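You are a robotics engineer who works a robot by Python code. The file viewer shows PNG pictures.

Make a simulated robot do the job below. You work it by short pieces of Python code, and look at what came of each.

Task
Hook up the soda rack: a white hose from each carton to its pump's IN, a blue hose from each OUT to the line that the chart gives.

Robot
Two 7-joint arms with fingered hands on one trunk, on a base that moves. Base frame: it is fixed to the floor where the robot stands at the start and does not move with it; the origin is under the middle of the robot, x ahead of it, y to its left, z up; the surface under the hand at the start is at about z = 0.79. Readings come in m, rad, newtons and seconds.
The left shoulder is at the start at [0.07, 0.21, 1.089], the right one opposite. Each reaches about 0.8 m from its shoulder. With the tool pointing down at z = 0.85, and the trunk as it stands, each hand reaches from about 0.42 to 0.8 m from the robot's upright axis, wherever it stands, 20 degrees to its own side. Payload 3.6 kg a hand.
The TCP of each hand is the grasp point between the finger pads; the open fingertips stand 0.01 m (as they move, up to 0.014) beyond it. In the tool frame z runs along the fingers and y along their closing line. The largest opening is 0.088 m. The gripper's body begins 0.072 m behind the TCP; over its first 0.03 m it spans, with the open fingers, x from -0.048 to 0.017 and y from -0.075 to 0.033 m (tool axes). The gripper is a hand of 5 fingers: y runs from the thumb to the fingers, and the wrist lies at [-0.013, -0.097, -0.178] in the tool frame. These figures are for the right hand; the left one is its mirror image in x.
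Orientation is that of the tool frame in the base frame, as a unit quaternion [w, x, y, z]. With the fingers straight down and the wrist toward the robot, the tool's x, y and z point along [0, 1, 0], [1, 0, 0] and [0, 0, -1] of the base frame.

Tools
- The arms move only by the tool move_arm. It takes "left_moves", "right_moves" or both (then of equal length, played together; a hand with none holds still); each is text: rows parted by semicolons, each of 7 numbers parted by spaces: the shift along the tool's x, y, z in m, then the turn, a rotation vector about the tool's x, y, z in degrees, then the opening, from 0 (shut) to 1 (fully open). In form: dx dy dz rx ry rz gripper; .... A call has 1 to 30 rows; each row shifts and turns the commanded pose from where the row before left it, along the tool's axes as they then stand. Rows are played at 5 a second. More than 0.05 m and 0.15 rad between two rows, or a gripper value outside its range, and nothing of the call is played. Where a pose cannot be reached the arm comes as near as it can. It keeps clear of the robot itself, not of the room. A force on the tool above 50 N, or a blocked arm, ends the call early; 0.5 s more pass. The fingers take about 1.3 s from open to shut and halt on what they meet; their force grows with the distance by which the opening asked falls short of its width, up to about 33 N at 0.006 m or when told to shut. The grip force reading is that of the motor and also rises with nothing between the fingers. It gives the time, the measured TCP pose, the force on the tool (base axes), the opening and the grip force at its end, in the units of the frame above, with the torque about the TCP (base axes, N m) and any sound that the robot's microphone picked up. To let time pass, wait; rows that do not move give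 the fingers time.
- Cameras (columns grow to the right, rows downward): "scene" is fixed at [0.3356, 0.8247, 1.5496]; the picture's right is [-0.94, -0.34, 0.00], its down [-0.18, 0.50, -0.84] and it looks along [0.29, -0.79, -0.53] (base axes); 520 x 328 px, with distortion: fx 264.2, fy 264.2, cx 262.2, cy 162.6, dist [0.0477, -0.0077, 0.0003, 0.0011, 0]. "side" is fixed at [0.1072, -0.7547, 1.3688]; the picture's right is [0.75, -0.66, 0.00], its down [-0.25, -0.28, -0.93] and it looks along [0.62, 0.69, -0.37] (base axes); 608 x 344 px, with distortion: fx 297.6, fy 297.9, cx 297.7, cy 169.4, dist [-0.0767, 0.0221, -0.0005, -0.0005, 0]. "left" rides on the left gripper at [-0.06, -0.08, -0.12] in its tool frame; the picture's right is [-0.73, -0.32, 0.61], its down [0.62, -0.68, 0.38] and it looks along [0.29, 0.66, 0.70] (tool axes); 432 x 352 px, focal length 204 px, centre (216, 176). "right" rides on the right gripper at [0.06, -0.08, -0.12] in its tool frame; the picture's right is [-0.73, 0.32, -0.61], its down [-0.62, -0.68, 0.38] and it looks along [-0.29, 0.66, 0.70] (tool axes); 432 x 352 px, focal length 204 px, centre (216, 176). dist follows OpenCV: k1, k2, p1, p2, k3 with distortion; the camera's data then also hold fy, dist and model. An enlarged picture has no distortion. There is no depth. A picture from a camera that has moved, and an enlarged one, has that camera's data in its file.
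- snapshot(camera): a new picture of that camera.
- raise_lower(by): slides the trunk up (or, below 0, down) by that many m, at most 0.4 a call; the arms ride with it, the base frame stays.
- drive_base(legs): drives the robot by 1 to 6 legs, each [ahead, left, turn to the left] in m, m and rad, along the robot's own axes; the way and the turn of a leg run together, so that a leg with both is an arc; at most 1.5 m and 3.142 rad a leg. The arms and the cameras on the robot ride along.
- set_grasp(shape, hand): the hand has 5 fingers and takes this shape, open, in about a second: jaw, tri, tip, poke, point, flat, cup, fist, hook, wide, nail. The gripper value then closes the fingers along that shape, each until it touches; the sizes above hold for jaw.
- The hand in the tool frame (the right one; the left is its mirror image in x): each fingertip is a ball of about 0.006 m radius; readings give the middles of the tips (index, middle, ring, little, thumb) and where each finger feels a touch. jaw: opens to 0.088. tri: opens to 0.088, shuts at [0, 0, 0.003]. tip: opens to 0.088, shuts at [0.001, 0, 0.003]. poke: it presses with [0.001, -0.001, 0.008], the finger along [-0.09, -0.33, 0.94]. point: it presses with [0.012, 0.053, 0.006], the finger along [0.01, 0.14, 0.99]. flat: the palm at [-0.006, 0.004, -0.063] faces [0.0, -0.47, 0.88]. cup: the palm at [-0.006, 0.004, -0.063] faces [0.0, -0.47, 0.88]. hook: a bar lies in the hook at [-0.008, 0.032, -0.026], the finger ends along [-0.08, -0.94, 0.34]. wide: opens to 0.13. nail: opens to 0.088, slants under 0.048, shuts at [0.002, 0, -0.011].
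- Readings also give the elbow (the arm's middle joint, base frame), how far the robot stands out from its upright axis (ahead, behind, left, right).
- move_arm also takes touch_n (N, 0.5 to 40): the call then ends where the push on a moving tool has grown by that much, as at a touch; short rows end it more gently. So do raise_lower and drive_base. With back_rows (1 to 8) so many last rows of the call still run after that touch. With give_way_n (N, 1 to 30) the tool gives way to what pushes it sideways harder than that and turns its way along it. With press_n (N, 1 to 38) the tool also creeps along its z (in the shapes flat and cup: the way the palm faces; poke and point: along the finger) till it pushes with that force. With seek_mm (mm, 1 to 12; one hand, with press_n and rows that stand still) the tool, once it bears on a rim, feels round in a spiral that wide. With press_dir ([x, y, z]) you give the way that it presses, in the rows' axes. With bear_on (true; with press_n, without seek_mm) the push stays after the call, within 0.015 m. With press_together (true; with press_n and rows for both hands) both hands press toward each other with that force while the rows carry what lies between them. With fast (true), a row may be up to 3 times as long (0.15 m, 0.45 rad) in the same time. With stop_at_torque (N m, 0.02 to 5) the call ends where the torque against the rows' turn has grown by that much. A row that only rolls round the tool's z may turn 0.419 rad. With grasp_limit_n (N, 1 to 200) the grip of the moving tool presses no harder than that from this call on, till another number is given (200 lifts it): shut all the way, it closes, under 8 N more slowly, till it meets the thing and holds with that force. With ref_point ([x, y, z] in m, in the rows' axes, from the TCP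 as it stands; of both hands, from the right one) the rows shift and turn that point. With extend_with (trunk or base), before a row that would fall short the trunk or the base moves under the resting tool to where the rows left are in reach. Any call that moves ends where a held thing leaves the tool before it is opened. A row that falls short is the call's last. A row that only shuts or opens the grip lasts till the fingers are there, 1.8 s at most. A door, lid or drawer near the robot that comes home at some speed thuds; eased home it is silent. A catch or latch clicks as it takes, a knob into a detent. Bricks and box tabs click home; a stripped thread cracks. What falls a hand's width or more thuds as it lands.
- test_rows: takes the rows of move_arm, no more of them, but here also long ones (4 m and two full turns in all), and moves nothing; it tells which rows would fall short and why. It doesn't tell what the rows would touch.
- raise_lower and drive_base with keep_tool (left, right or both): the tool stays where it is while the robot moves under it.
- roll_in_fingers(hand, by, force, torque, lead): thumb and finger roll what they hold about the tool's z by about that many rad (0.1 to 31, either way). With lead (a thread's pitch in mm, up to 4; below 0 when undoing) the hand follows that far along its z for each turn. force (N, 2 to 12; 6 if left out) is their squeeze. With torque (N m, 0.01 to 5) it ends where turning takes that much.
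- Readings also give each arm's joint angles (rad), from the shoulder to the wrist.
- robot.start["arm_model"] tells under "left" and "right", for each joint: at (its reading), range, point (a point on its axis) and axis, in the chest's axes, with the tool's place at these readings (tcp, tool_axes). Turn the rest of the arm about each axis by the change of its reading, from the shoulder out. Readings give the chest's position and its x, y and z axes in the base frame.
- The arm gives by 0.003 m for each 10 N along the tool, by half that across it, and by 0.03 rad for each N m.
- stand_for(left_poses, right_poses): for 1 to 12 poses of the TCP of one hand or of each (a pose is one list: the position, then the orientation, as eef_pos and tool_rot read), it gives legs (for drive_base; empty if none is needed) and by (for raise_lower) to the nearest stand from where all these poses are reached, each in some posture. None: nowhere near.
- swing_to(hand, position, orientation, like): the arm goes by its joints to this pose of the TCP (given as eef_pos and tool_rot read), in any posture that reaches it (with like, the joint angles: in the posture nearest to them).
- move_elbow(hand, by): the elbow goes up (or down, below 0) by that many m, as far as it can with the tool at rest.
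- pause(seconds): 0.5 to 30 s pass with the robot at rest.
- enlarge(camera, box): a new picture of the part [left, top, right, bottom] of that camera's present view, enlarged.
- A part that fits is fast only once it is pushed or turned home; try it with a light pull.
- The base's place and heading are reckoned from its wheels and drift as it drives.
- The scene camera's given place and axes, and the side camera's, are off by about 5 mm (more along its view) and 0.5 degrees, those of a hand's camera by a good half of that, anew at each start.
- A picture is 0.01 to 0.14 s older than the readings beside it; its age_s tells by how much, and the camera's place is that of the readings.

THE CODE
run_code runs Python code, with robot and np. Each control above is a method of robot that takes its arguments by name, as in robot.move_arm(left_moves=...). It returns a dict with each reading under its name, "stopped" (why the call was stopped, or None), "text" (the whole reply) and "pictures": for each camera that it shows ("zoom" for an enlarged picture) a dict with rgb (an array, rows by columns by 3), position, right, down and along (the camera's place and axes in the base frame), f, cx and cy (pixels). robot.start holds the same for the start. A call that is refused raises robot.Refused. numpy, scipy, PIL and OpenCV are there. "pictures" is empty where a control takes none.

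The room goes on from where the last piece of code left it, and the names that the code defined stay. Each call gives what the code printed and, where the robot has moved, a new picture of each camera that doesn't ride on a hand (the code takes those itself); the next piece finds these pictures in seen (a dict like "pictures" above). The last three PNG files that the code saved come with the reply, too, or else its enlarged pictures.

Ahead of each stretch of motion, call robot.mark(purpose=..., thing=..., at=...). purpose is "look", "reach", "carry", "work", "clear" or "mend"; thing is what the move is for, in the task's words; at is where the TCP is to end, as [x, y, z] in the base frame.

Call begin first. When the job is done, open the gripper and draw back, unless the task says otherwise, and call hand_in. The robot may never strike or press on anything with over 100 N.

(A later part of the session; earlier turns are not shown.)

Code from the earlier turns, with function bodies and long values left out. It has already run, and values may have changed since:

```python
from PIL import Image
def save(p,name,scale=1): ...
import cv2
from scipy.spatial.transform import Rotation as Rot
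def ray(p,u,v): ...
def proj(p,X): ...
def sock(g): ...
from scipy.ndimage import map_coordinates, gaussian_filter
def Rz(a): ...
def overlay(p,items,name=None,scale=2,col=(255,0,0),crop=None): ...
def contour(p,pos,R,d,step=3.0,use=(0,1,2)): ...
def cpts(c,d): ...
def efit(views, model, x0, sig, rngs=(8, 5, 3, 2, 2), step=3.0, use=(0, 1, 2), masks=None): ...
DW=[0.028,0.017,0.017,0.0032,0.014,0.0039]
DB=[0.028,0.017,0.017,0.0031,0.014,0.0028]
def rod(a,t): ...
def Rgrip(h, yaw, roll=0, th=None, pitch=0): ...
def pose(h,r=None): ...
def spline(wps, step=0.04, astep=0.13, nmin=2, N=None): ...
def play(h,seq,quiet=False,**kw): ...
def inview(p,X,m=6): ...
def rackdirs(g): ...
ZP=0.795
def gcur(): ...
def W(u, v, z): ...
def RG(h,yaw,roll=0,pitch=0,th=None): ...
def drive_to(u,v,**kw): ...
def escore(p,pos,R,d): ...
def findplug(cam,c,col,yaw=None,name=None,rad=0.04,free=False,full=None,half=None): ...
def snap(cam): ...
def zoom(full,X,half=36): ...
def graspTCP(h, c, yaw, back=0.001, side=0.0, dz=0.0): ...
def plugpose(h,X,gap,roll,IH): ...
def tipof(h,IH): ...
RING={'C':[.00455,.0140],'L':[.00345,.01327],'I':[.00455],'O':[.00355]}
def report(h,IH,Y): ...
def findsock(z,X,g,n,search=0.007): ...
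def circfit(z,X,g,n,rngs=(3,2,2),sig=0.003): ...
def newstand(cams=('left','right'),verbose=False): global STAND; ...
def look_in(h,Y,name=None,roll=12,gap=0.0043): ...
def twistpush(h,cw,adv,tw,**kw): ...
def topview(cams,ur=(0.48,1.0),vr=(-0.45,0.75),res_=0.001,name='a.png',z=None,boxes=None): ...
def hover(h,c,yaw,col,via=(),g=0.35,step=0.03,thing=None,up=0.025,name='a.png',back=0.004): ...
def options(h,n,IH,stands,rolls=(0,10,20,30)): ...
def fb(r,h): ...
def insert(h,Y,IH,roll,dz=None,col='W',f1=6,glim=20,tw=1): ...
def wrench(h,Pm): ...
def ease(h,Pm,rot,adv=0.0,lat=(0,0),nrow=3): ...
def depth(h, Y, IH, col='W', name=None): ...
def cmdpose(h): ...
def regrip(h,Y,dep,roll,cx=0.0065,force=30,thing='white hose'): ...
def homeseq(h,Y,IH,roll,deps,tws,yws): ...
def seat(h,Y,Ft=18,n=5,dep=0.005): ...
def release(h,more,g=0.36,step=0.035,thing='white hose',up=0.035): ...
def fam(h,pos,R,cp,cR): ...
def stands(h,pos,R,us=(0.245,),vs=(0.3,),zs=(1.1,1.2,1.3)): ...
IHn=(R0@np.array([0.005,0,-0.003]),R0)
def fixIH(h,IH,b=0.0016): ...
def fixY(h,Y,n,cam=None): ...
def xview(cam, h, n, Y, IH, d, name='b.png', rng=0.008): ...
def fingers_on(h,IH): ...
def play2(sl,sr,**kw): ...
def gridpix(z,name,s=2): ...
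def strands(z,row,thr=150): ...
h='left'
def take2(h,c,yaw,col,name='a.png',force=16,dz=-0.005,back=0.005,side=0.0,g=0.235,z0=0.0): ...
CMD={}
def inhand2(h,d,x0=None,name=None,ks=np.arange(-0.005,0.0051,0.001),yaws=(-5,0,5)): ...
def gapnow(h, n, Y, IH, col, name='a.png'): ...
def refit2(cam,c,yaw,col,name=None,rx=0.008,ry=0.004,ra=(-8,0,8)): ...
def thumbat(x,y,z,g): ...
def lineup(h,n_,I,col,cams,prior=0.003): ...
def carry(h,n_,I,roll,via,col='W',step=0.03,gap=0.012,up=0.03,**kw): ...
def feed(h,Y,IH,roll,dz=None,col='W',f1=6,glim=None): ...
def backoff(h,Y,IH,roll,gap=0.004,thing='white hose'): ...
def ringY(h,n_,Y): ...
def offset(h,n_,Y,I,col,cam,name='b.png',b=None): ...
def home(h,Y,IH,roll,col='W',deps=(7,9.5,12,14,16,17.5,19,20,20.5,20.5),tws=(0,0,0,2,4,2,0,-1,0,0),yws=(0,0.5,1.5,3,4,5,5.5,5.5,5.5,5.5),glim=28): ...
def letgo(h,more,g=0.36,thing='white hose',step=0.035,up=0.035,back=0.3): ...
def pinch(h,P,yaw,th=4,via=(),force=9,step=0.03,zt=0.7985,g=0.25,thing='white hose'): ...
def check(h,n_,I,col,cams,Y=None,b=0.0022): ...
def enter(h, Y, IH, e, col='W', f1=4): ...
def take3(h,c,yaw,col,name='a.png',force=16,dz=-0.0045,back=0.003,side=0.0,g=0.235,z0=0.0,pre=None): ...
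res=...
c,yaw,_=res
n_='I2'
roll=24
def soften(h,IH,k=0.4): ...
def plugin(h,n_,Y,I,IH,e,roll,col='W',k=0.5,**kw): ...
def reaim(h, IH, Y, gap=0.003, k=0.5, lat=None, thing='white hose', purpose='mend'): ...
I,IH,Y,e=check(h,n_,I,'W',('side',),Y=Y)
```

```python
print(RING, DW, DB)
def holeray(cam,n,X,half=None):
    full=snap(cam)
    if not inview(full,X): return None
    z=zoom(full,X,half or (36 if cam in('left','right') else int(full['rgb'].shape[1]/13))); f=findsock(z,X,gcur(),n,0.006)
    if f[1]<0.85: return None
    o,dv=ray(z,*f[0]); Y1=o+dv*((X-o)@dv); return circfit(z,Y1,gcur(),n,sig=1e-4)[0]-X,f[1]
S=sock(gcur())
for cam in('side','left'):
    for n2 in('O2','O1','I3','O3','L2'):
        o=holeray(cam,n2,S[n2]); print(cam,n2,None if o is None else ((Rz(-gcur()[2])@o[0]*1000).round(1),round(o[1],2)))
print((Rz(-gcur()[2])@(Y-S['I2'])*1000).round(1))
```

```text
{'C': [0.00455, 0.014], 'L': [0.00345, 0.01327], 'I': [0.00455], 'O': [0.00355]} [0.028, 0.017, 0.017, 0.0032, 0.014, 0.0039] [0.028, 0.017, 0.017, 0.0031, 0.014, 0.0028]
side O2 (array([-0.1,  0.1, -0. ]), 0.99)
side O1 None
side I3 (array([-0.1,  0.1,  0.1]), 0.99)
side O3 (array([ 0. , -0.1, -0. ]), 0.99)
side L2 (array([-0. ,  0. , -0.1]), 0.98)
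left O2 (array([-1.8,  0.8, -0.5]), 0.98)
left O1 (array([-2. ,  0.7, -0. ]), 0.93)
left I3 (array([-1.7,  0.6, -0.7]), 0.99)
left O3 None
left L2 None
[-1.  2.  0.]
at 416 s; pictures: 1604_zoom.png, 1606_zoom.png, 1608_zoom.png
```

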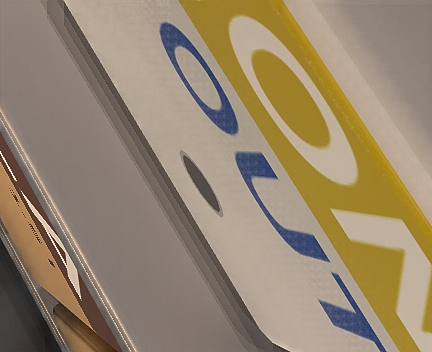

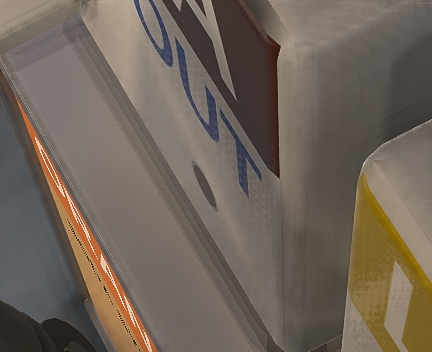

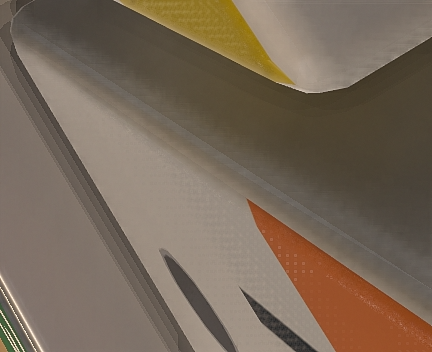

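```python
FILLED={'C1','C2','C3','C4','C5','I1','I4'}
def rackoff(cam,n,skip=(),k=6):
    S=sock(gcur()); full=snap(cam); o=full['position']; rows=[]; used=[]
    for n2 in sorted(S,key=lambda a:np.linalg.norm(S[a]-S[n])):
        if n2 in FILLED or n2 in skip or len(used)>=k or np.linalg.norm(S[n2]-S[n])>0.26: continue
        r_=holeray(cam,n2,S[n2])
        if r_ is None or r_[1]<0.9: continue
        d=S[n2]+r_[0]-o; L=np.linalg.norm(d); d/=L; P=np.eye(3)-np.outer(d,d); w=1/(0.0001+0.002*np.linalg.norm(S[n2]-S[n])); rows.append((P*w,P@r_[0]*w)); used.append(n2)
    if not rows: return None
    A=np.vstack([a for a,b in rows]+[np.diag([1/.003,1/.003,1/.0012])]); b=np.concatenate([b for a,b in rows]+[np.zeros(3)]); x=np.linalg.lstsq(A,b,rcond=None)[0]
    print('   rack',cam,used,(Rz(-gcur()[2])@x*1000).round(1),'res',np.abs(A@x-b)[:-3].max().round(1)); return x
def xview(cam,h,n,Y,IH,d,name='b.png',rng=0.008):
    full=snap(cam)
    if not inview(full,Y): print('xview: not in view',cam); return None
    dist=np.linalg.norm(Y-full['position']); X=sock(gcur())[n]
    if cam in('left','right'):
        o=rackoff(cam,n,k=3)
        if o is None: return None
        X=X+o
    z=zoom(full,X,int(full['rgb'].shape[1]/13)); z['position']=z['position']+Y-X
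    tp,Rp=tipof(h,IH); c=tp-0.028*Rp[:,0]; hv=c-snap(h)['position']; hv/=np.linalg.norm(hv); ks=np.arange(-0.003,rng+1e-4,0.0005)
    sc=np.array([escore(z,c+hv*k,Rp,d) for k in ks]); m=sc>sc.max()-0.25*(sc.max()-np.median(sc)); m&=np.abs(ks-ks[sc.argmax()])<0.0021; k=float(ks[m].mean())
    print('xview',cam,'shift along ray',round(k*1000,1),sc.round().astype(int).tolist()); c=c+hv*k
    px=z['f']*0.001/dist; s=int(np.ceil(11/px)); w,hh=int(px*38),int(px*24); c0=proj(z,tp-0.01*Rp[:,0]); x0,y0=int(max(0,c0[0]-w)),int(max(0,c0[1]-hh))
    im=cv2.resize(z['rgb'].astype(np.uint8)[y0:y0+2*hh,x0:x0+2*w],None,fx=s,fy=s,interpolation=cv2.INTER_CUBIC); im=np.clip((im/255.)**0.8*255*1.15,0,255).astype(np.uint8)
    P=lambda X:((proj(z,X)-[x0,y0]+0.5)*s-0.5); cc=contour(z,c,Rp,d,1.0,(0,1))
    for q in P(c+cpts(cc,d)@Rp.T): cv2.circle(im,tuple(np.round(q).astype(int).tolist()),1,(255,0,0),-1)
    cv2.drawMarker(im,tuple(np.round(P(Y)).astype(int).tolist()),(0,255,0),cv2.MARKER_CROSS,10,1); Image.fromarray(im).save(name)
    return hv*k if sc.max()-np.median(sc)>7 else None
def check(h,n_,I,col,cams,near=False,b=0.0025):
    d=DW if col=='W' else DB; I=inhand2(h,d,x0=I,name='a.png',ks=np.arange(-0.004,0.0041,0.001)); p,R=pose(h); X=sock(gcur())[n_]
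    Y2=X+rackoff(h,n_,skip=(n_,) if near else ()); nn,l=rackdirs(gcur())
    z=zoom(snap(h),Y2,36); a=np.linspace(0,2*np.pi,18,endpoint=False); uv=proj(z,Y2+RING[n_[0]][0]*(np.cos(a)[:,None]*l+np.sin(a)[:,None]*np.array([0,0,1.]))); im=cv2.resize(z['rgb'].astype(np.uint8),None,fx=2,fy=2,interpolation=cv2.INTER_CUBIC)
    for q in np.round(uv*2+0.5).astype(int): cv2.circle(im,tuple(map(int,q)),1,(0,255,0),-1)
    A=np.array(Image.open('a.png')); x0=200 if h=='left' else 0; Image.fromarray(np.hstack([A[100:600,x0:x0+660],im[100:600,230:630]])).save('a.png')
    dzs=[xview(cam,h,n_,Y2,I,d,nm) for cam,nm in zip(cams,('b.png','c.png'))]; good=[k for k in dzs if k is not None]
    IH=(I[0]+R.T@good[0],I[1]) if good else fixIH(h,I,b); fingers_on(h,IH)
    return I,IH,Y2,report(h,IH,Y2)
I,IH,Y,e=check(h,n_,I,'W',('side',),near=True)
```

```text
in hand: c [ 4.   0.5 -0.9] rot [-6.1 -7.8  5.8] sd [0.1 0.  0.6] [1.8 0.7 0.6] e 0.38
   rack left ['O2', 'O1', 'I3'] [-1.9  0.8 -0.3] res 0.3
xview side shift along ray 4.2 [24, 23, 24, 26, 28, 29, 29, 30, 31, 31, 30, 33, 37, 42, 44, 45, 43, 40, 37, 33, 30, 27, 25]
   tips in plug frame (index,middle,thumb) [[6.4, 10.2, 5.6], [-7.1, 12.0, 2.9], [-2.3, -12.7, 3.2]]
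tip-socket [-0.9 -0.7  1. ] axis deg [4.1 3.5]
at 416 s; pictures: a.png, b.png
```

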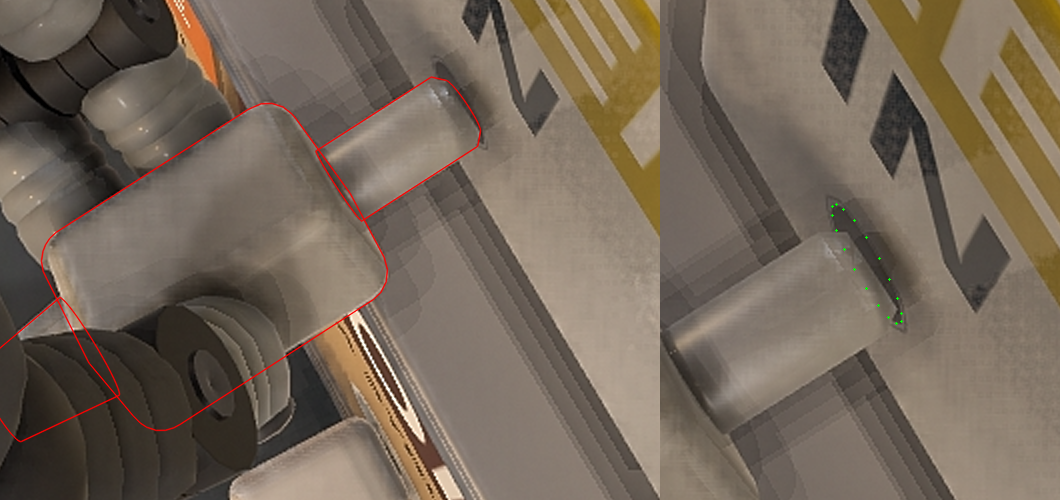

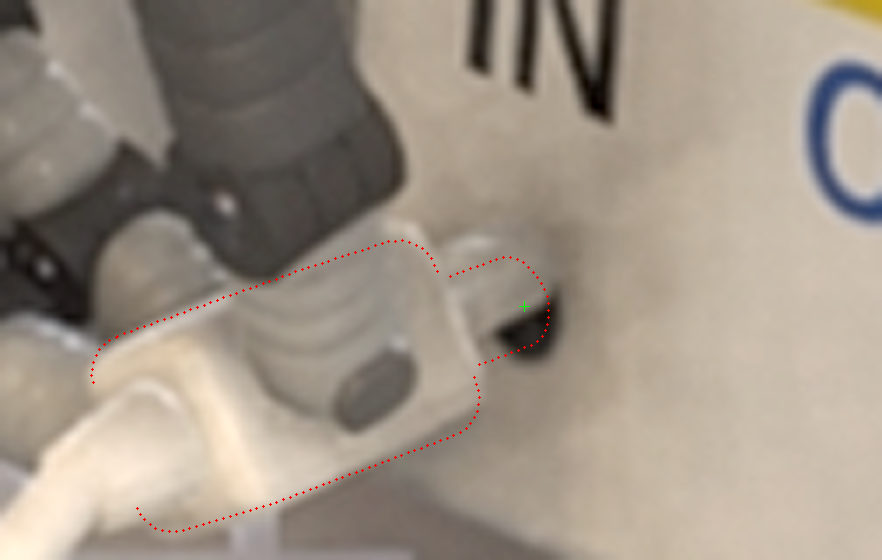

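```python
def xview(cam,h,n,Y,IH,d,name='b.png'):
    full=snap(cam)
    if not inview(full,Y): print('xview: not in view',cam); return None
    dist=np.linalg.norm(Y-full['position']); X=sock(gcur())[n]
    if cam in('left','right'):
        o=rackoff(cam,n,k=3)
        if o is None: return None
        X=X+o
    z=zoom(full,X,int(full['rgb'].shape[1]/13)); z['position']=z['position']+Y-X
    tp,Rp=tipof(h,IH); c=tp-0.028*Rp[:,0]; o=snap(h)['position']; hv=(c-o)/np.linalg.norm(c-o); ax=np.cross(Rp[:,0],hv); ax/=np.linalg.norm(ax)
    ks=np.arange(-0.002,0.0061,0.0005); ts=np.radians(np.arange(-8,8.1,1)); mod=lambda k,t:(c+hv*k,rod(ax,t)@Rp,d)
    sc=np.array([[escore(z,*mod(k,t)) for t in ts] for k in ks]); s2=gaussian_filter(sc,0.8)-(np.degrees(ts)[None]/8)**2*2; i,j=np.unravel_index(s2.argmax(),s2.shape)
    w=np.exp((s2-s2.max())/1.0); k=float((w.sum(1)*ks).sum()/w.sum()); t=float((w.sum(0)*ts).sum()/w.sum()); kt=ks[:,None]+0.028*ts[None]; sd=np.sqrt((w*(kt-k-0.028*t)**2).sum()/w.sum())
    print('xview',cam,'shift',round(k*1000,1),'nose down',round(np.degrees(t),1),'tip sd',round(sd*1000,1),'score',round(sc[i,j]),'median',round(np.median(sc))); c,Rp,_=mod(k,t)
    px=z['f']*0.001/dist; s=int(np.ceil(11/px)); w,hh=int(px*38),int(px*24); c0=proj(z,tp-0.01*Rp[:,0]); x0,y0=int(max(0,c0[0]-w)),int(max(0,c0[1]-hh))
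    im=cv2.resize(z['rgb'].astype(np.uint8)[y0:y0+2*hh,x0:x0+2*w],None,fx=s,fy=s,interpolation=cv2.INTER_CUBIC); im=np.clip((im/255.)**0.8*255*1.15,0,255).astype(np.uint8)
    P=lambda X:((proj(z,X)-[x0,y0]+0.5)*s-0.5); cc=contour(z,c,Rp,d,1.5,(0,1,2))
    for q in P(c+cpts(cc,d)@Rp.T): cv2.circle(im,tuple(np.round(q).astype(int).tolist()),1,(255,0,0),-1)
    cv2.drawMarker(im,tuple(np.round(P(Y)).astype(int).tolist()),(0,255,0),cv2.MARKER_CROSS,10,1); Image.fromarray(im).save(name); p,R=pose(h)
    return (R.T@(c-p),R.T@Rp) if sc[i,j]-np.median(sc)>7 else None
def check(h,n_,I,col,cams,near=False,b=0.0025):
    d=DW if col=='W' else DB; I=inhand2(h,d,x0=I,name='a.png',ks=np.arange(-0.004,0.0041,0.001)); p,R=pose(h); X=sock(gcur())[n_]
    Y2=X+rackoff(h,n_,skip=(n_,) if near else ()); nn,l=rackdirs(gcur())
    z=zoom(snap(h),Y2,36); a=np.linspace(0,2*np.pi,18,endpoint=False); uv=proj(z,Y2+RING[n_[0]][0]*(np.cos(a)[:,None]*l+np.sin(a)[:,None]*np.array([0,0,1.]))); im=cv2.resize(z['rgb'].astype(np.uint8),None,fx=2,fy=2,interpolation=cv2.INTER_CUBIC)
    for q in np.round(uv*2+0.5).astype(int): cv2.circle(im,tuple(map(int,q)),1,(0,255,0),-1)
    A=np.array(Image.open('a.png')); x0=200 if h=='left' else 0; Image.fromarray(np.hstack([A[100:600,x0:x0+660],im[100:600,230:630]])).save('a.png')
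    good=[k for k in [xview(cam,h,n_,Y2,I,d,nm) for cam,nm in zip(cams,('b.png','c.png'))] if k is not None]
    for g_ in good[1:]: report(h,g_,Y2)
    IH=good[0] if good else fixIH(h,I,b); fingers_on(h,IH)
    return I,IH,Y2,report(h,IH,Y2)
I,IH,Y,e=check(h,n_,I,'W',('side',),near=True)
```

```text
in hand: c [ 4.   0.6 -1.1] rot [-6.5 -7.8  5.8] sd [0.1 0.  0.6] [1.8 0.7 0.6] e 0.4
   rack left ['O2', 'O1', 'I3'] [-1.9  0.8 -0.3] res 0.3
xview side shift 3.2 nose down -5.9 tip sd 0.6 score 54 median 33
   tips in plug frame (index,middle,thumb) [[6.0, 11.1, 4.4], [-7.7, 12.0, 2.8], [-1.4, -12.3, 2.6]]
tip-socket [-1.2 -1.2  4.8] axis deg [3.3 9.3]
at 416 s; pictures: a.png, b.png
```

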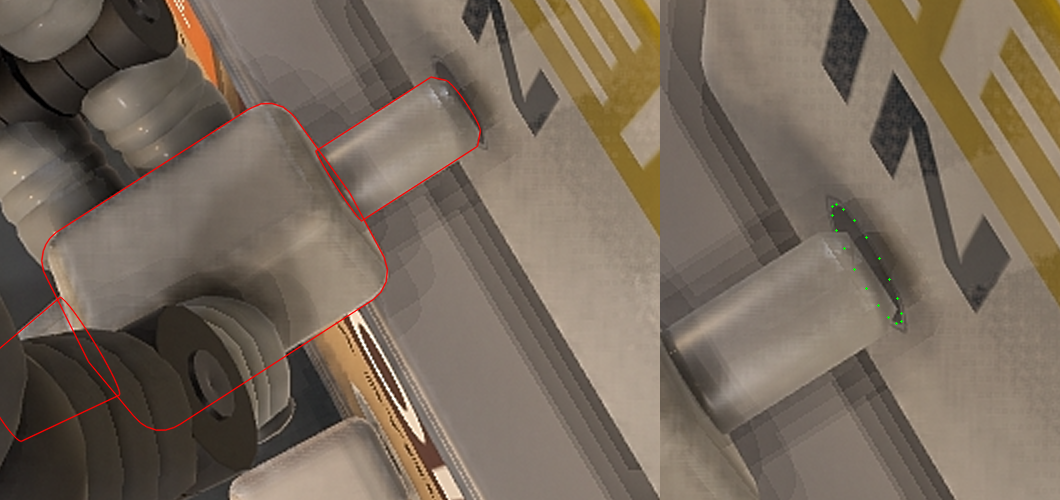

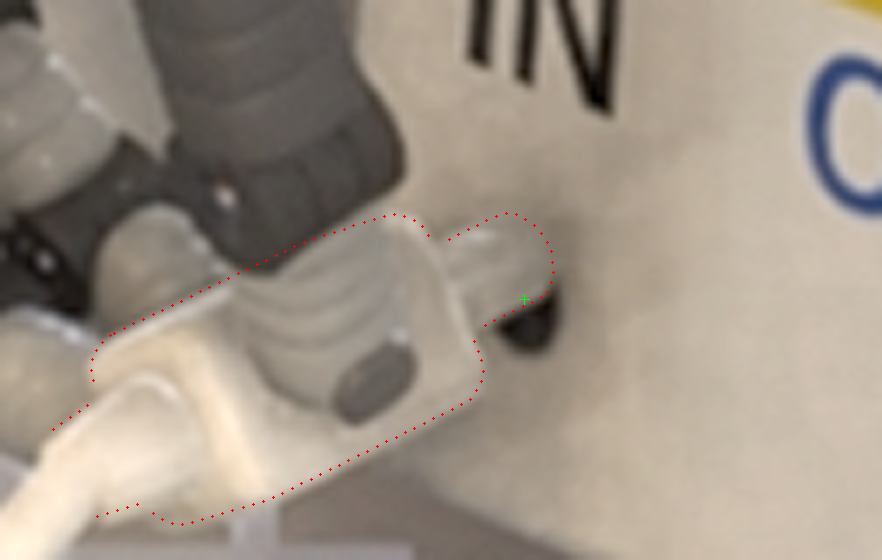

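```python
e[2]=4.5; e[1]=-0.9
ok=enter(h,Y,IH,e); save(zoom(snap(h),Y,40),'a.png',1.5); z=zoom(snap('side'),Y,46); u_,v_=proj(z,Y).astype(int); Image.fromarray(z['rgb'].astype(np.uint8)[v_-35:v_+45,u_-80:u_+30]).resize((880,640),Image.BICUBIC).save('b.png'); print(ok)
```

```text
tip-socket [3.2 0.3 0.7] axis deg [3.4 9.3]
   F [-2.7 -0.7 -0.2] T [-0.    0.03 -0.01] gf 16.1 heard None 
True
at 418 s; pictures: scene, side, a.png, b.png
```

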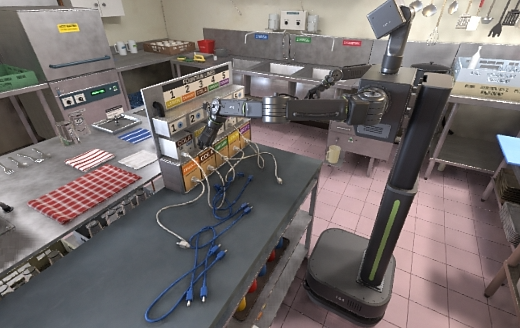

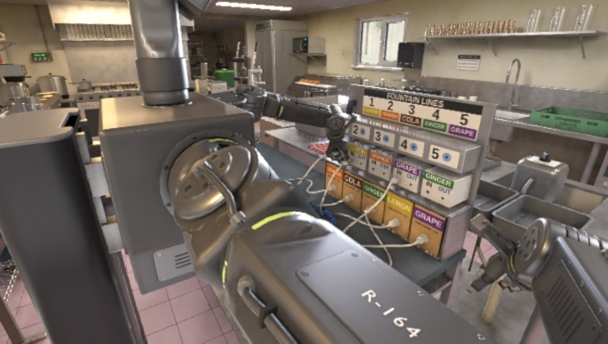

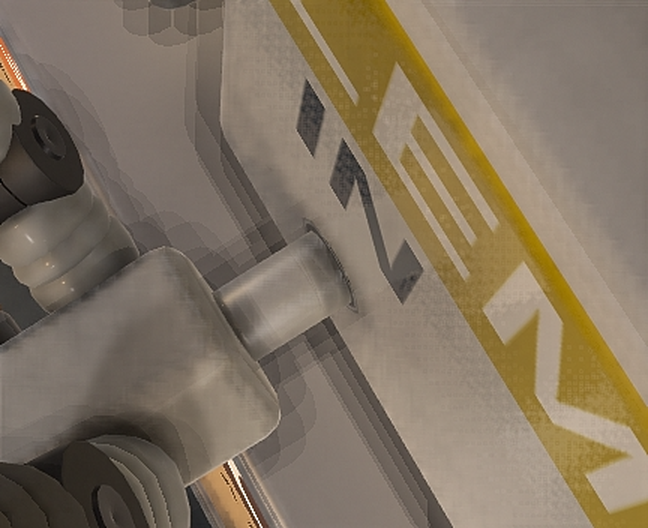

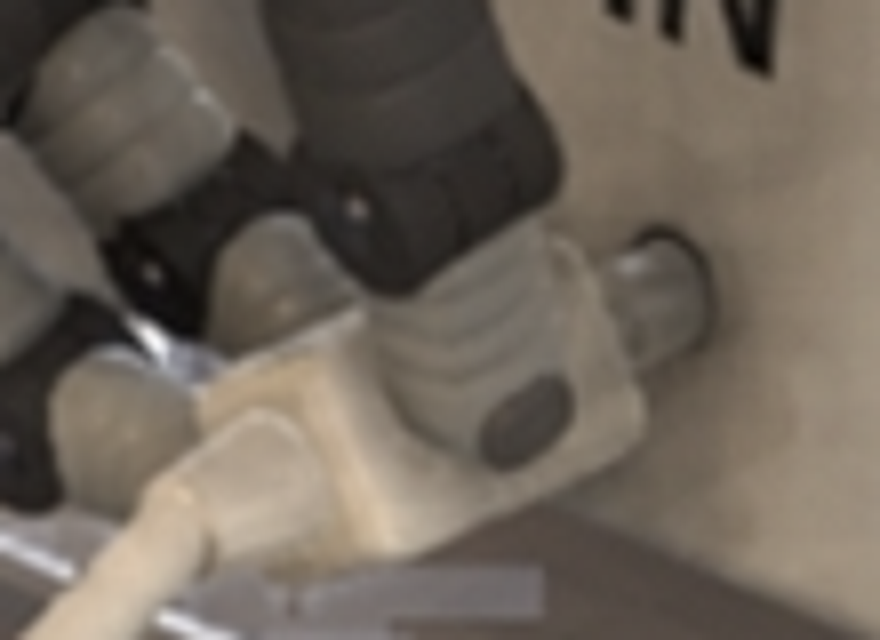

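```python
IHs=soften(h,IH,0.15); Rp=Rz(-gcur()[2])@pose(h)[1]@IHs[1]; ro=np.degrees(np.arctan2(Rp[2,1],Rp[2,2]))*-1; print(ro)
p0,R0_=CMD[h+'P']; p1,R1=plugpose(h,Y,-0.0075,ro,IHs); print((Rz(-gcur()[2])@(p1-p0)*1000).round(1),np.degrees(Rz(-gcur()[2])@Rot.from_matrix(R1@R0_.T).as_rotvec()).round(1))
seq=spline([(p0,R0_,0),(p1,R1,0)],step=0.002,astep=0.03)+[(p1,R1,0)]*2
r=play(h,seq,quiet=True); print(fb(r,h)); CMD[h+'P']=(p1,R1)
I,IH2,Y,e=check(h,n_,I,'W',('side',),near=True)
```

```text
28.27013325183055
[2.1 1.7 4.3] [-0.   0.5  3.3]
F [-3.8 -1.1 -1.2] T [ 0.02  0.   -0.03] gf 16.0 heard None 
in hand: c [ 3.   0.6 -3.1] rot [-5.8 -7.1 -0.1] sd [0.1 0.  0.6] [1.6 0.8 0.7] e 0.32
   rack left ['O2', 'O1', 'L2'] [-0.9 -0.2  0.5] res 1.8
xview side shift 2.0 nose down 1.5 tip sd 0.7 score 51 median 33
   tips in plug frame (index,middle,thumb) [[6.4, 11.7, 6.0], [-10.1, 11.5, 0.9], [-2.5, -13.6, 2.9]]
tip-socket [ 4.1  0.2 -0.4] axis deg [1.8 3.5]
at 419 s; pictures: scene, side, a.png, b.png
```

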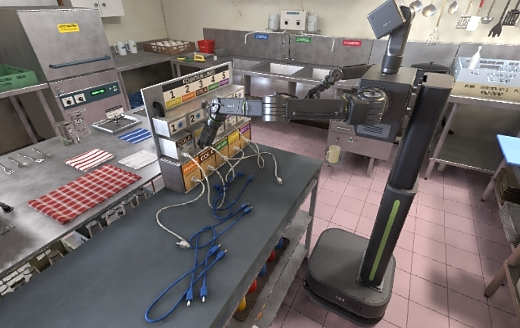

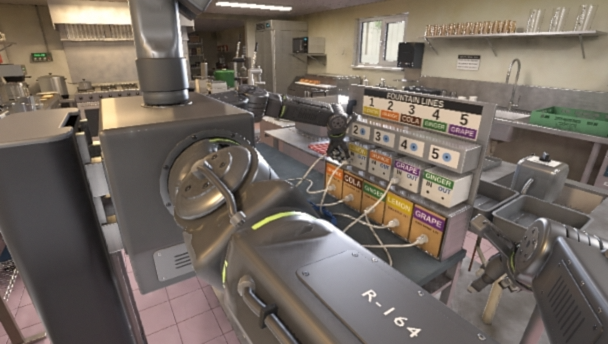

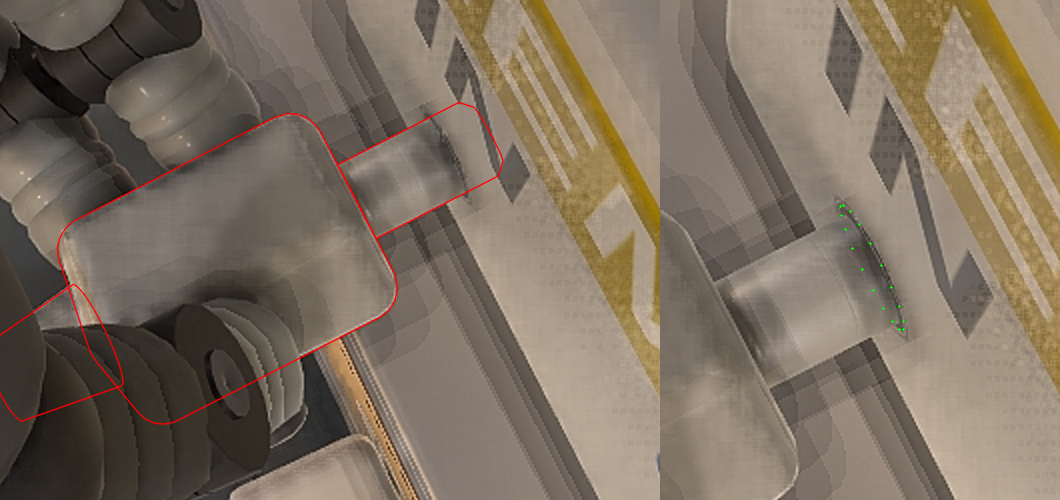

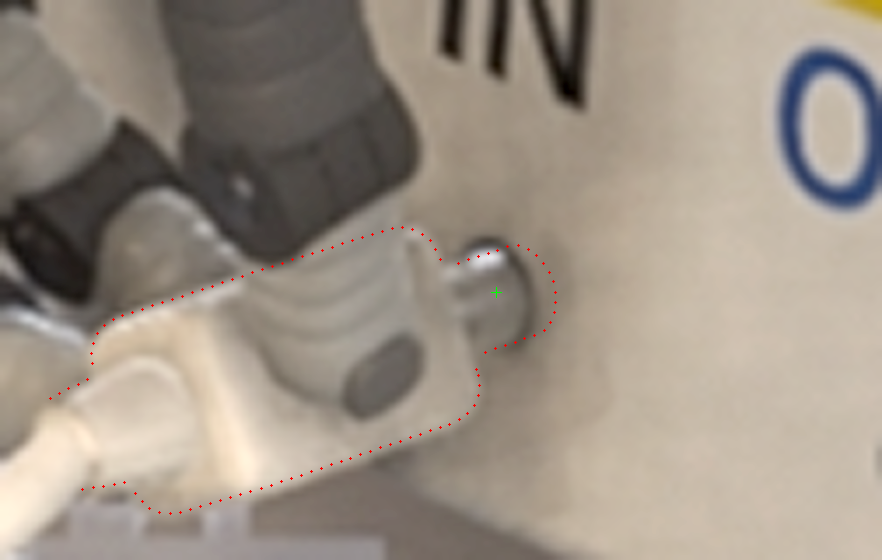

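```python
IHs=soften(h,IH2,0.4); Rp=Rz(-gcur()[2])@pose(h)[1]@IHs[1]; ro=np.degrees(np.arctan2(Rp[2,1],Rp[2,2]))*-1
pc,Rc=cmdpose(h); CMD[h+'P']=(pc,Rc)
ok=home(h,Y,IHs,ro,deps=(8,10,12,14,16,17.5,19,20,20.5,20.5)); gapnow(h,n_,Y,IHs,'W'); print(ok)
z=zoom(snap('side'),Y,46); u_,v_=proj(z,Y).astype(int); Image.fromarray(z['rgb'].astype(np.uint8)[v_-35:v_+45,u_-80:u_+30]).resize((880,640),Image.BICUBIC).save('b.png')
```

```text
camera over by -3.2 tilt 0.0
   F [-14.9  -1.6  -3.5] T [ 0.01  0.07 -0.03] gf 27.8 heard snap  t 421.3
   M [ 0.006 -0.048  0.034] cam u 0.9798
   gap -0.0 side 0.2 yaw 0.1
True
at 421 s; pictures: scene, side, a.png, b.png
```

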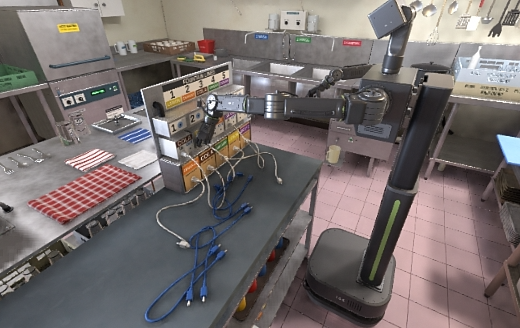

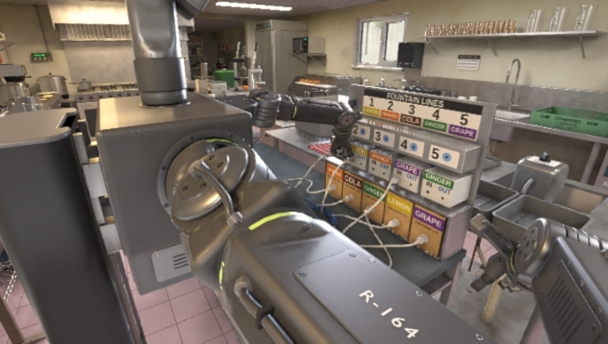

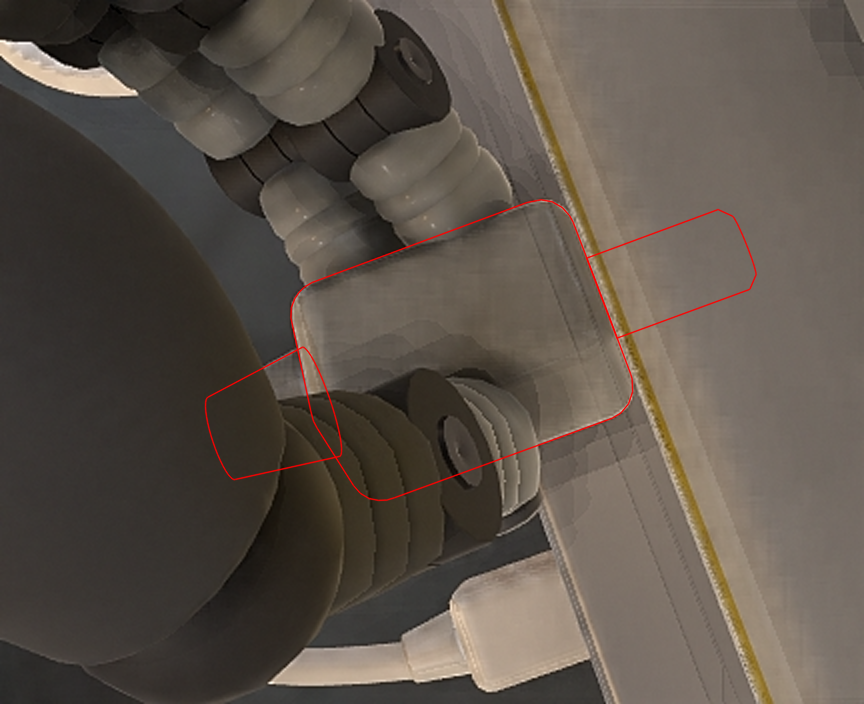

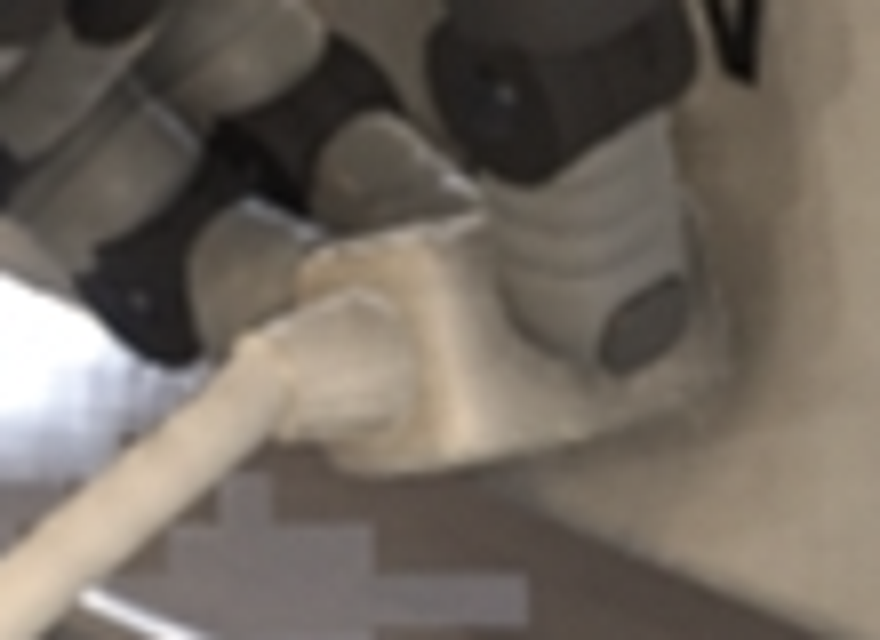

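```python
FILLED.add('I2')
r=letgo(h,[(W(0.84,0.08,1.07),RG(h,-45,18),0.35),(W(0.70,0.06,1.08),RG(h,-80,8),0.35)])
topview(['scene'],ur=(0.48,1.0),vr=(-0.42,0.7),res_=0.0009,name='a.png')
c,yaw=findplug('scene',W(0.637,-0.083,ZP),'W',yaw=np.radians(135)+gcur()[2],rad=0.02,name='b.png')
pg,Rg=graspTCP('right',c,yaw,back=0.004); stands('right',pg,Rg,vs=(0.0,0.05,0.1,0.15),zs=(1.225,))
options('right','I5',IHn,[(0.245,v_,1.225) for v_ in(0,0.05,0.1)],rolls=(10,20,30))
```

```text
margins [19, 19, 27, 26, 27, 29, 31, 33, 30, 31, 30, 29, 27, 30, 39, 45] max step 0.37 end [ 0.44  1.59 -0.39  2.06  1.59 -0.94  0.85]
l t425.8 at [0.696  0.0592 1.0812] F [0.4 0.8 0.2] w 0.0307 gf 0.0 q [ 1.86  1.6  -1.78  2.09  1.57 -0.97  0.87] chest z 1.227 
   off aim [-4.1 -0.2  1.2] [-0.05 -0.34  0.07]
plug W scene [ 0.6405 -0.0823  0.7987] yaw 139.1 moved [3.5 0.2 0. ] score 60 
u 0.245 z 1.225 {0.0: 0.61, 0.05: 0.63, 0.1: 0.68, 0.15: 0.7}
(0.245, 0, 1.225) {10: [0.24, 0.3], 20: [0.34, 0.34], 30: [0.42, 0.33]}
(0.245, 0.05, 1.225) {10: [0.29, 0.33], 20: [0.35, 0.31], 30: [0.44, 0.28]}
(0.245, 0.1, 1.225) {10: [0.3, 0.29], 20: [0.39, 0.25], 30: [0.45, 0.19]}
at 426 s; pictures: scene, side, a.png, b.png
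```

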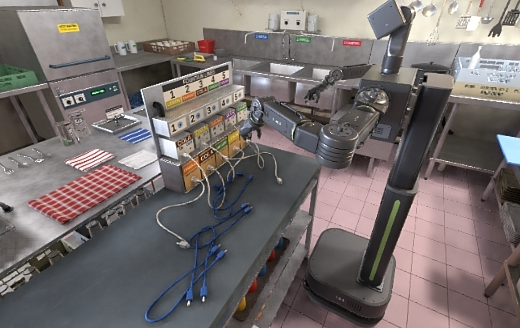

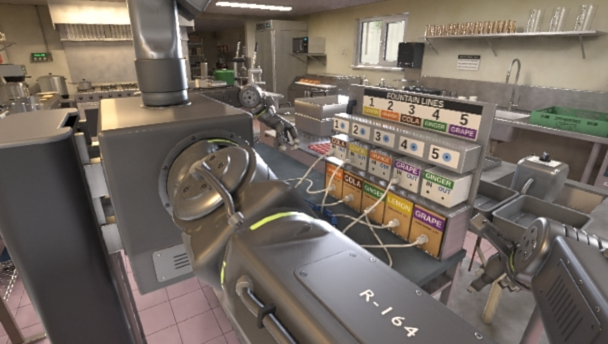

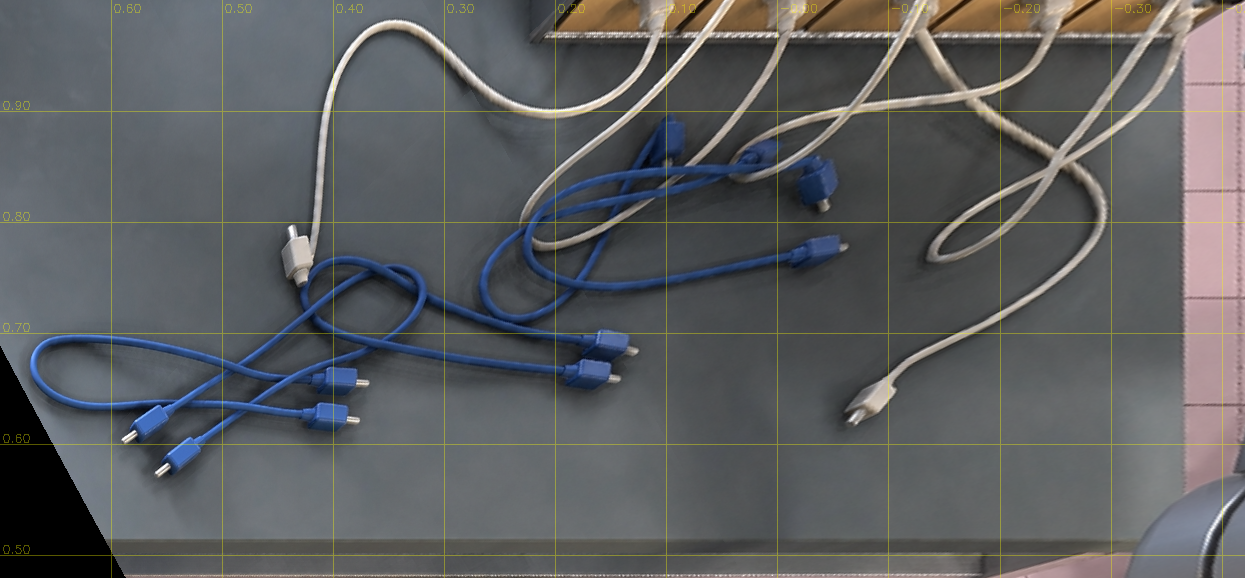

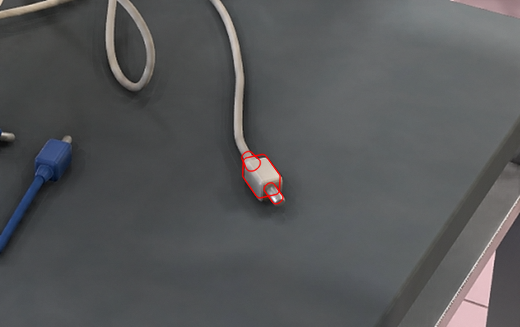

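```python
h='right'; robot.mark(purpose='reach',thing='white hose',at=pg.round(3).tolist())
drive_to(0.245,0.03); newstand()
c,yaw=findplug('right',W(0.64,-0.082,ZP),'W',yaw=np.radians(138)+gcur()[2],rad=0.02) if inview(snap('right'),W(0.64,-0.082,ZP)) else findplug('side',W(0.64,-0.082,ZP),'W',yaw=np.radians(138)+gcur()[2],rad=0.02)
res=hover(h,c,yaw,'W',via=[(W(0.655,-0.13,0.90),RG(h,128,0),0.35)],back=0.004)
```

```text
drove [-0.   0.3] 0 now [0.245 0.026 1.225] hd 0.0033 [0.2425, -0.0002, -0.156] t 428.1 
left ['O1', 'O2', 'I3']
right ['O1', 'O2', 'I3', 'O3', 'O4', 'I5', 'O5', 'L5']
stand 4 rack moved [-1.   1.9  1.9] base at [0.246 0.026 1.225]
plug W right [ 0.638  -0.0802  0.7987] yaw 139.6 moved [-1.7  2.1  0. ] score 70 
margins [40, 39, 39, 40, 42, 45, 49, 55, 61, 66, 70] max step 0.85 end [ 0.81  0.95 -1.4   1.81  1.63 -0.62 -0.18]
r t431.4 at [ 0.6411 -0.0818  0.828 ] F [0.2 0.  0.6] w 0.0291 gf 0.1 q [ 1.28  0.92 -2.02  1.82  2.   -0.33 -0.34] chest z 1.223 
   off aim [-0.2  1.9 -0.5] [-0.03  0.14 -0.1 ]
refit [ 0.6385 -0.0824  0.7987] yaw 139.7 moved [ 0.1 -2.2  0. ] score 50
at 431 s; pictures: scene, side, a.png
```

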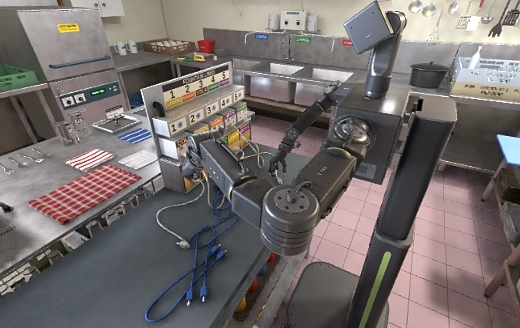

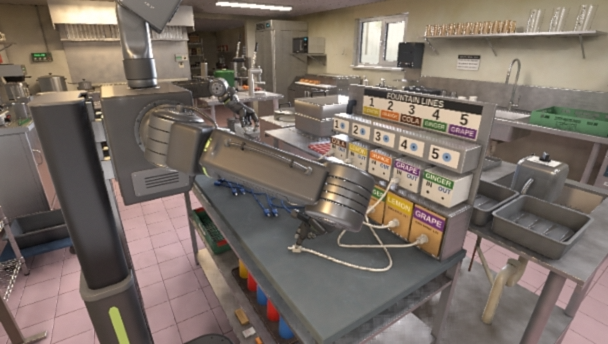

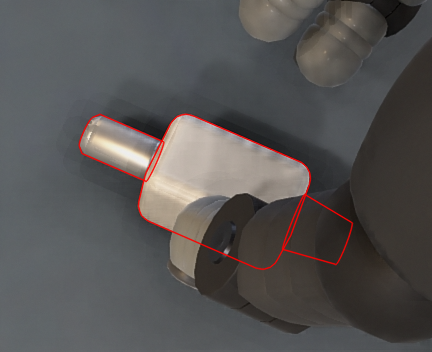

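```python
c,yaw,_=res; I=take3(h,c,yaw,'W',back=0.004); n_='I5'; roll=22
if I is not None:
    r=carry(h,n_,I,roll,[(W(0.66,-0.14,0.90),RG(h,112,5),0),(W(0.78,-0.245,0.99),RG(h,50,18),0)],gap=0.008)
    if r: I,IH,Y,e=check(h,n_,I,'W',('scene','side'))
```

```text
r t434.4 at [ 0.6449 -0.0854  0.8021] F [1.4 2.2 6.4] w 0.0111 gf 15.9 q [ 1.16  0.9  -1.93  1.73  2.06 -0.35 -0.48] chest z 1.226 
    {'right_touch': [[8, 8, 4], [-8, 10, 5], None, None, [0, -9, 2]]}
   off aim [2.8 0.1 3.1] [ 0.35 -0.49  0.37]
in hand: c [ 8.   0.4 -1.5] rot [1.1 1.5 3.1] sd [0.1 0.  0.5] [1.  0.5 0.4] e 0.27
   depth bias vs table 2.2
   tips in plug frame (index,middle,thumb) [[-0.3, -11.2, 3.8], [-14.6, -10.2, -1.5], [-7.9, 12.9, 0.6]]
margins [70, 76, 69, 60, 53, 48, 43, 40, 38, 38, 39, 42, 45, 50, 49, 44, 40, 39, 38, 36, 35, 33, 33, 34, 34] max step 0.24 end [ 1.75  0.56 -2.17  1.11  1.42 -1.06  2.53]
r t440.0 at [ 0.9377 -0.2721  0.9866] F [ 0.7 -0.6 -0.3] w 0.0106 gf 12.0 q [ 1.63  0.62 -1.89  1.12  1.23 -1.21  2.5 ] chest z 1.223 
    {'right_touch': [[6, 7, 4], [-9, 9, 3], None, None, [-1, -9, 3]]}
   off aim [0.9 0.3 0.3] [-0.27  0.49 -0.17]
in hand: c [11.1  4.7  0.2] rot [5.1 1.2 6. ] sd [0.1 0.  0.8] [2.5 0.9 0.7] e 0.44
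   rack right ['O5', 'O4'] [ 1.3  2.5 -0.1] res 0.3
xview scene shift 5.5 nose down -4.0 tip sd 0.6 score 46 median 25
xview side shift 5.4 nose down -4.0 tip sd 1.6 score 22 median 14
tip-socket [-5.2  1.9  2. ] axis deg [3.1 5.1]
   tips in plug frame (index,middle,thumb) [[-4.1, -11.2, 5.3], [-19.2, -10.9, -0.3], [-9.5, 13.3, 1.6]]
tip-socket [-5.2  1.9  2. ] axis deg [3.1 5. ]
at 440 s; pictures: scene, side, a.png, b.png, c.png
```

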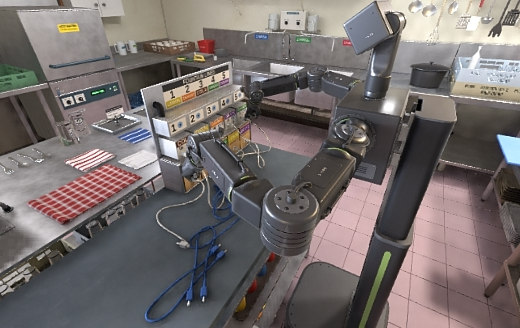

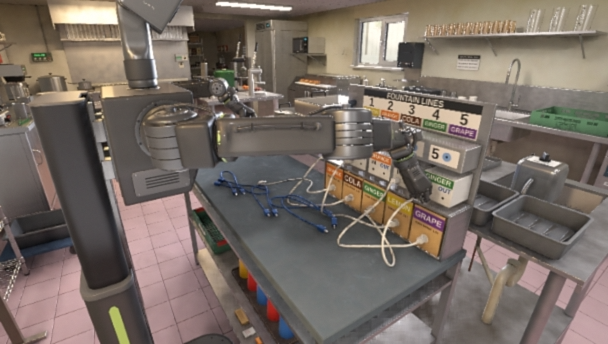

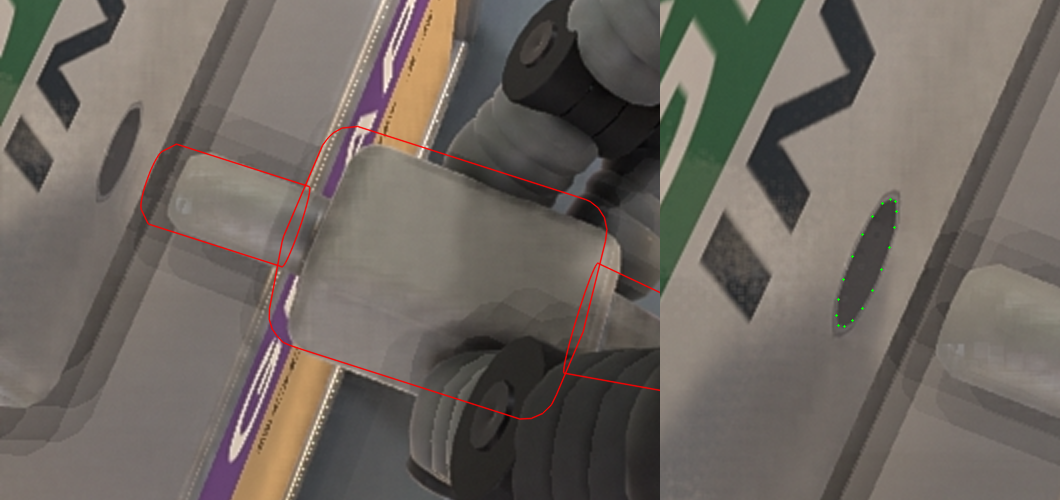

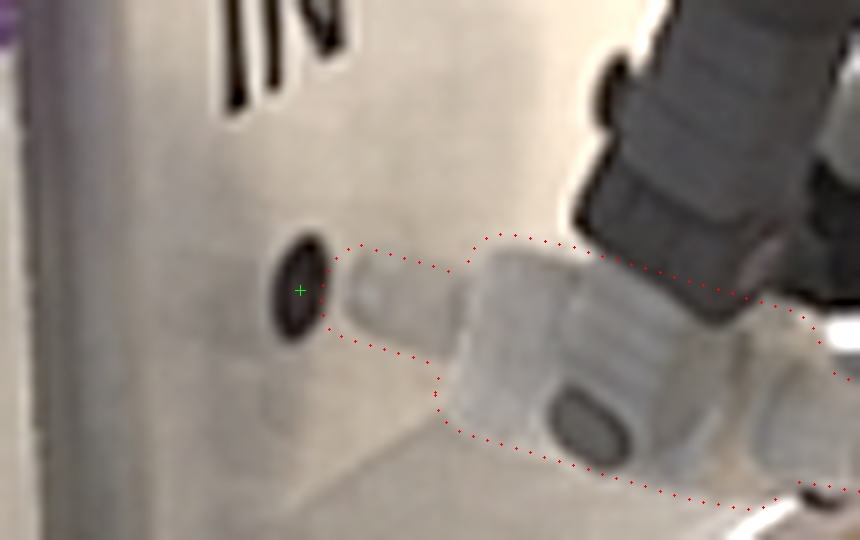

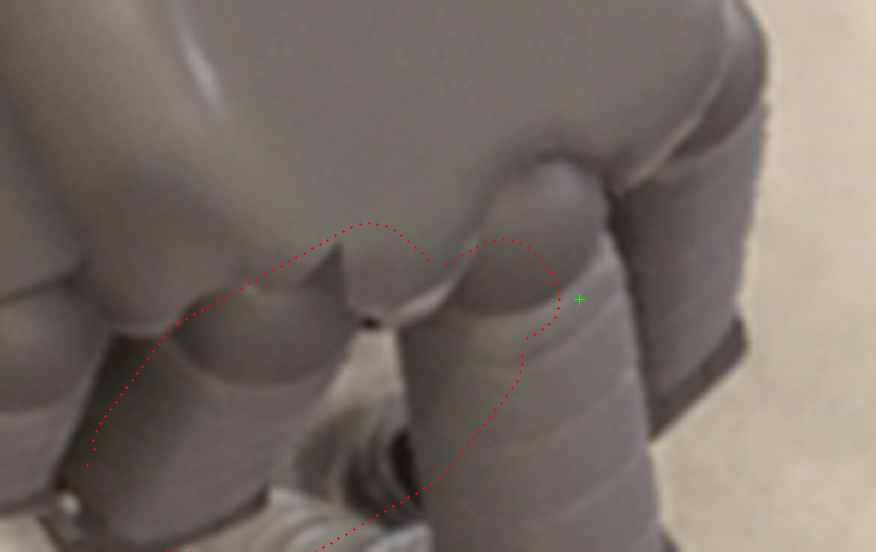

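```python
def fscore(p,pos,R,d,mask=None,cap=14,k=1.3):
    c=contour(p,pos,R,d,step=3.0)
    if '_s2' not in p: p['_s2']=gaussian_filter(p['rgb'].astype(float),(0.6,0.6,0))
    f=lambda s,t:np.stack([map_coordinates(p['_s2'][...,j],[c[:,5]+s*c[:,7]+t*c[:,6],c[:,4]+s*c[:,6]-t*c[:,7]],order=1,mode='nearest') for j in range(3)],-1)
    gn=np.linalg.norm(f(k,0)-f(-k,0),axis=1); gt=np.linalg.norm(f(0,k)-f(0,-k),axis=1); g=np.clip(gn-gt,0,cap); w=mask(c) if mask else np.ones(len(c))
    return float((g*w).sum()/w.sum()/cap*100)
def inhand2(h,d,x0=None,name=None,ks=np.arange(-0.005,0.0051,0.001),yaws=(-6,-3,0,3,6)):
    p,R=pose(h); R0=Rgrip(h,0).T; s=1 if h=='right' else -1
    if x0 is None: x0=(R0@np.array([0.004,0,-0.002]),R0)
    z=zoom(snap(h),p+R@x0[0],52); cand=[]
    def mask(c):
        X=cpts(c,d); return ((c[:,0]==1)*1.5+((c[:,0]==0)&(X[:,0]>0.009))+((c[:,0]==0)&(X[:,0]<=0.009)&(X[:,1]*s<0)))*1.0+0.1
    for y in yaws:
        Rp=x0[1]@Rz(np.radians(y))
        for k in ks:
            for l_ in np.arange(-0.0024,0.0025,0.0006):
                cc=x0[0]+Rp@[k,l_,0]; cand.append((fscore(z,p+R@cc,R@Rp,d,mask,k=2.5),cc,Rp))
    cand.sort(key=lambda a:-a[0]); st=[]
    for cd in cand:
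        if all(np.linalg.norm(cd[1]+0.02*cd[2][:,0]-o[1]-0.02*o[2][:,0])>0.0011 for o in st): st.append(cd)
        if len(st)==5: break
    res=[]
    for _,c0,Rp0 in st:
        cd=R.T@(z['position']-(p+R@c0)); cd/=np.linalg.norm(cd); e1=np.cross(cd,[0,1,0]); e1/=np.linalg.norm(e1); B=np.c_[e1,np.cross(cd,e1),cd]
        model=lambda x,i:[(p+R@(c0+B@x[:3]),R@Rp0@Rot.from_rotvec(x[3:]).as_matrix(),d)]
        x,sd,e=efit([z],model,np.zeros(6),[.002,.002,.0012,.07,.07,.07],rngs=(5,4,3,2,2),masks=[mask],step=2.5); m=model(x,0)[0]; res.append((fscore(z,*m,mask),m))
    sc,m=max(res,key=lambda a:a[0]); cc,Rp=R.T@(m[0]-p),R.T@m[1]
    if name: overlay(z,[m],name,2)
    print('in hand: c',(R0.T@cc*1000).round(1),'rot',np.degrees(Rot.from_matrix(R0.T@Rp).as_rotvec()).round(1),'scores',[round(a[0]) for a in res]); return cc,Rp
R0=Rgrip(h,0).T; I=(R0@np.array([0.008,1e-3,-0.0015]),R0)
I,IH,Y,e=check(h,n_,I,'W',('scene',))
```

```text
in hand: c [ 9.1  3.8 -3.3] rot [-1.5 -2.4  4.2] scores [87, 68, 86, 55, 88]
   rack right ['O5', 'O4'] [ 1.3  2.5 -0.1] res 0.3
xview scene shift 1.0 nose down 0.1 tip sd 0.4 score 44 median 28
   tips in plug frame (index,middle,thumb) [[-1.1, -13.5, 3.4], [-16.2, -13.6, -2.2], [-8.2, 10.8, 2.6]]
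tip-socket [-7.3  1.5  2. ] axis deg [-0.5  3.4]
at 440 s; pictures: a.png, b.png
```

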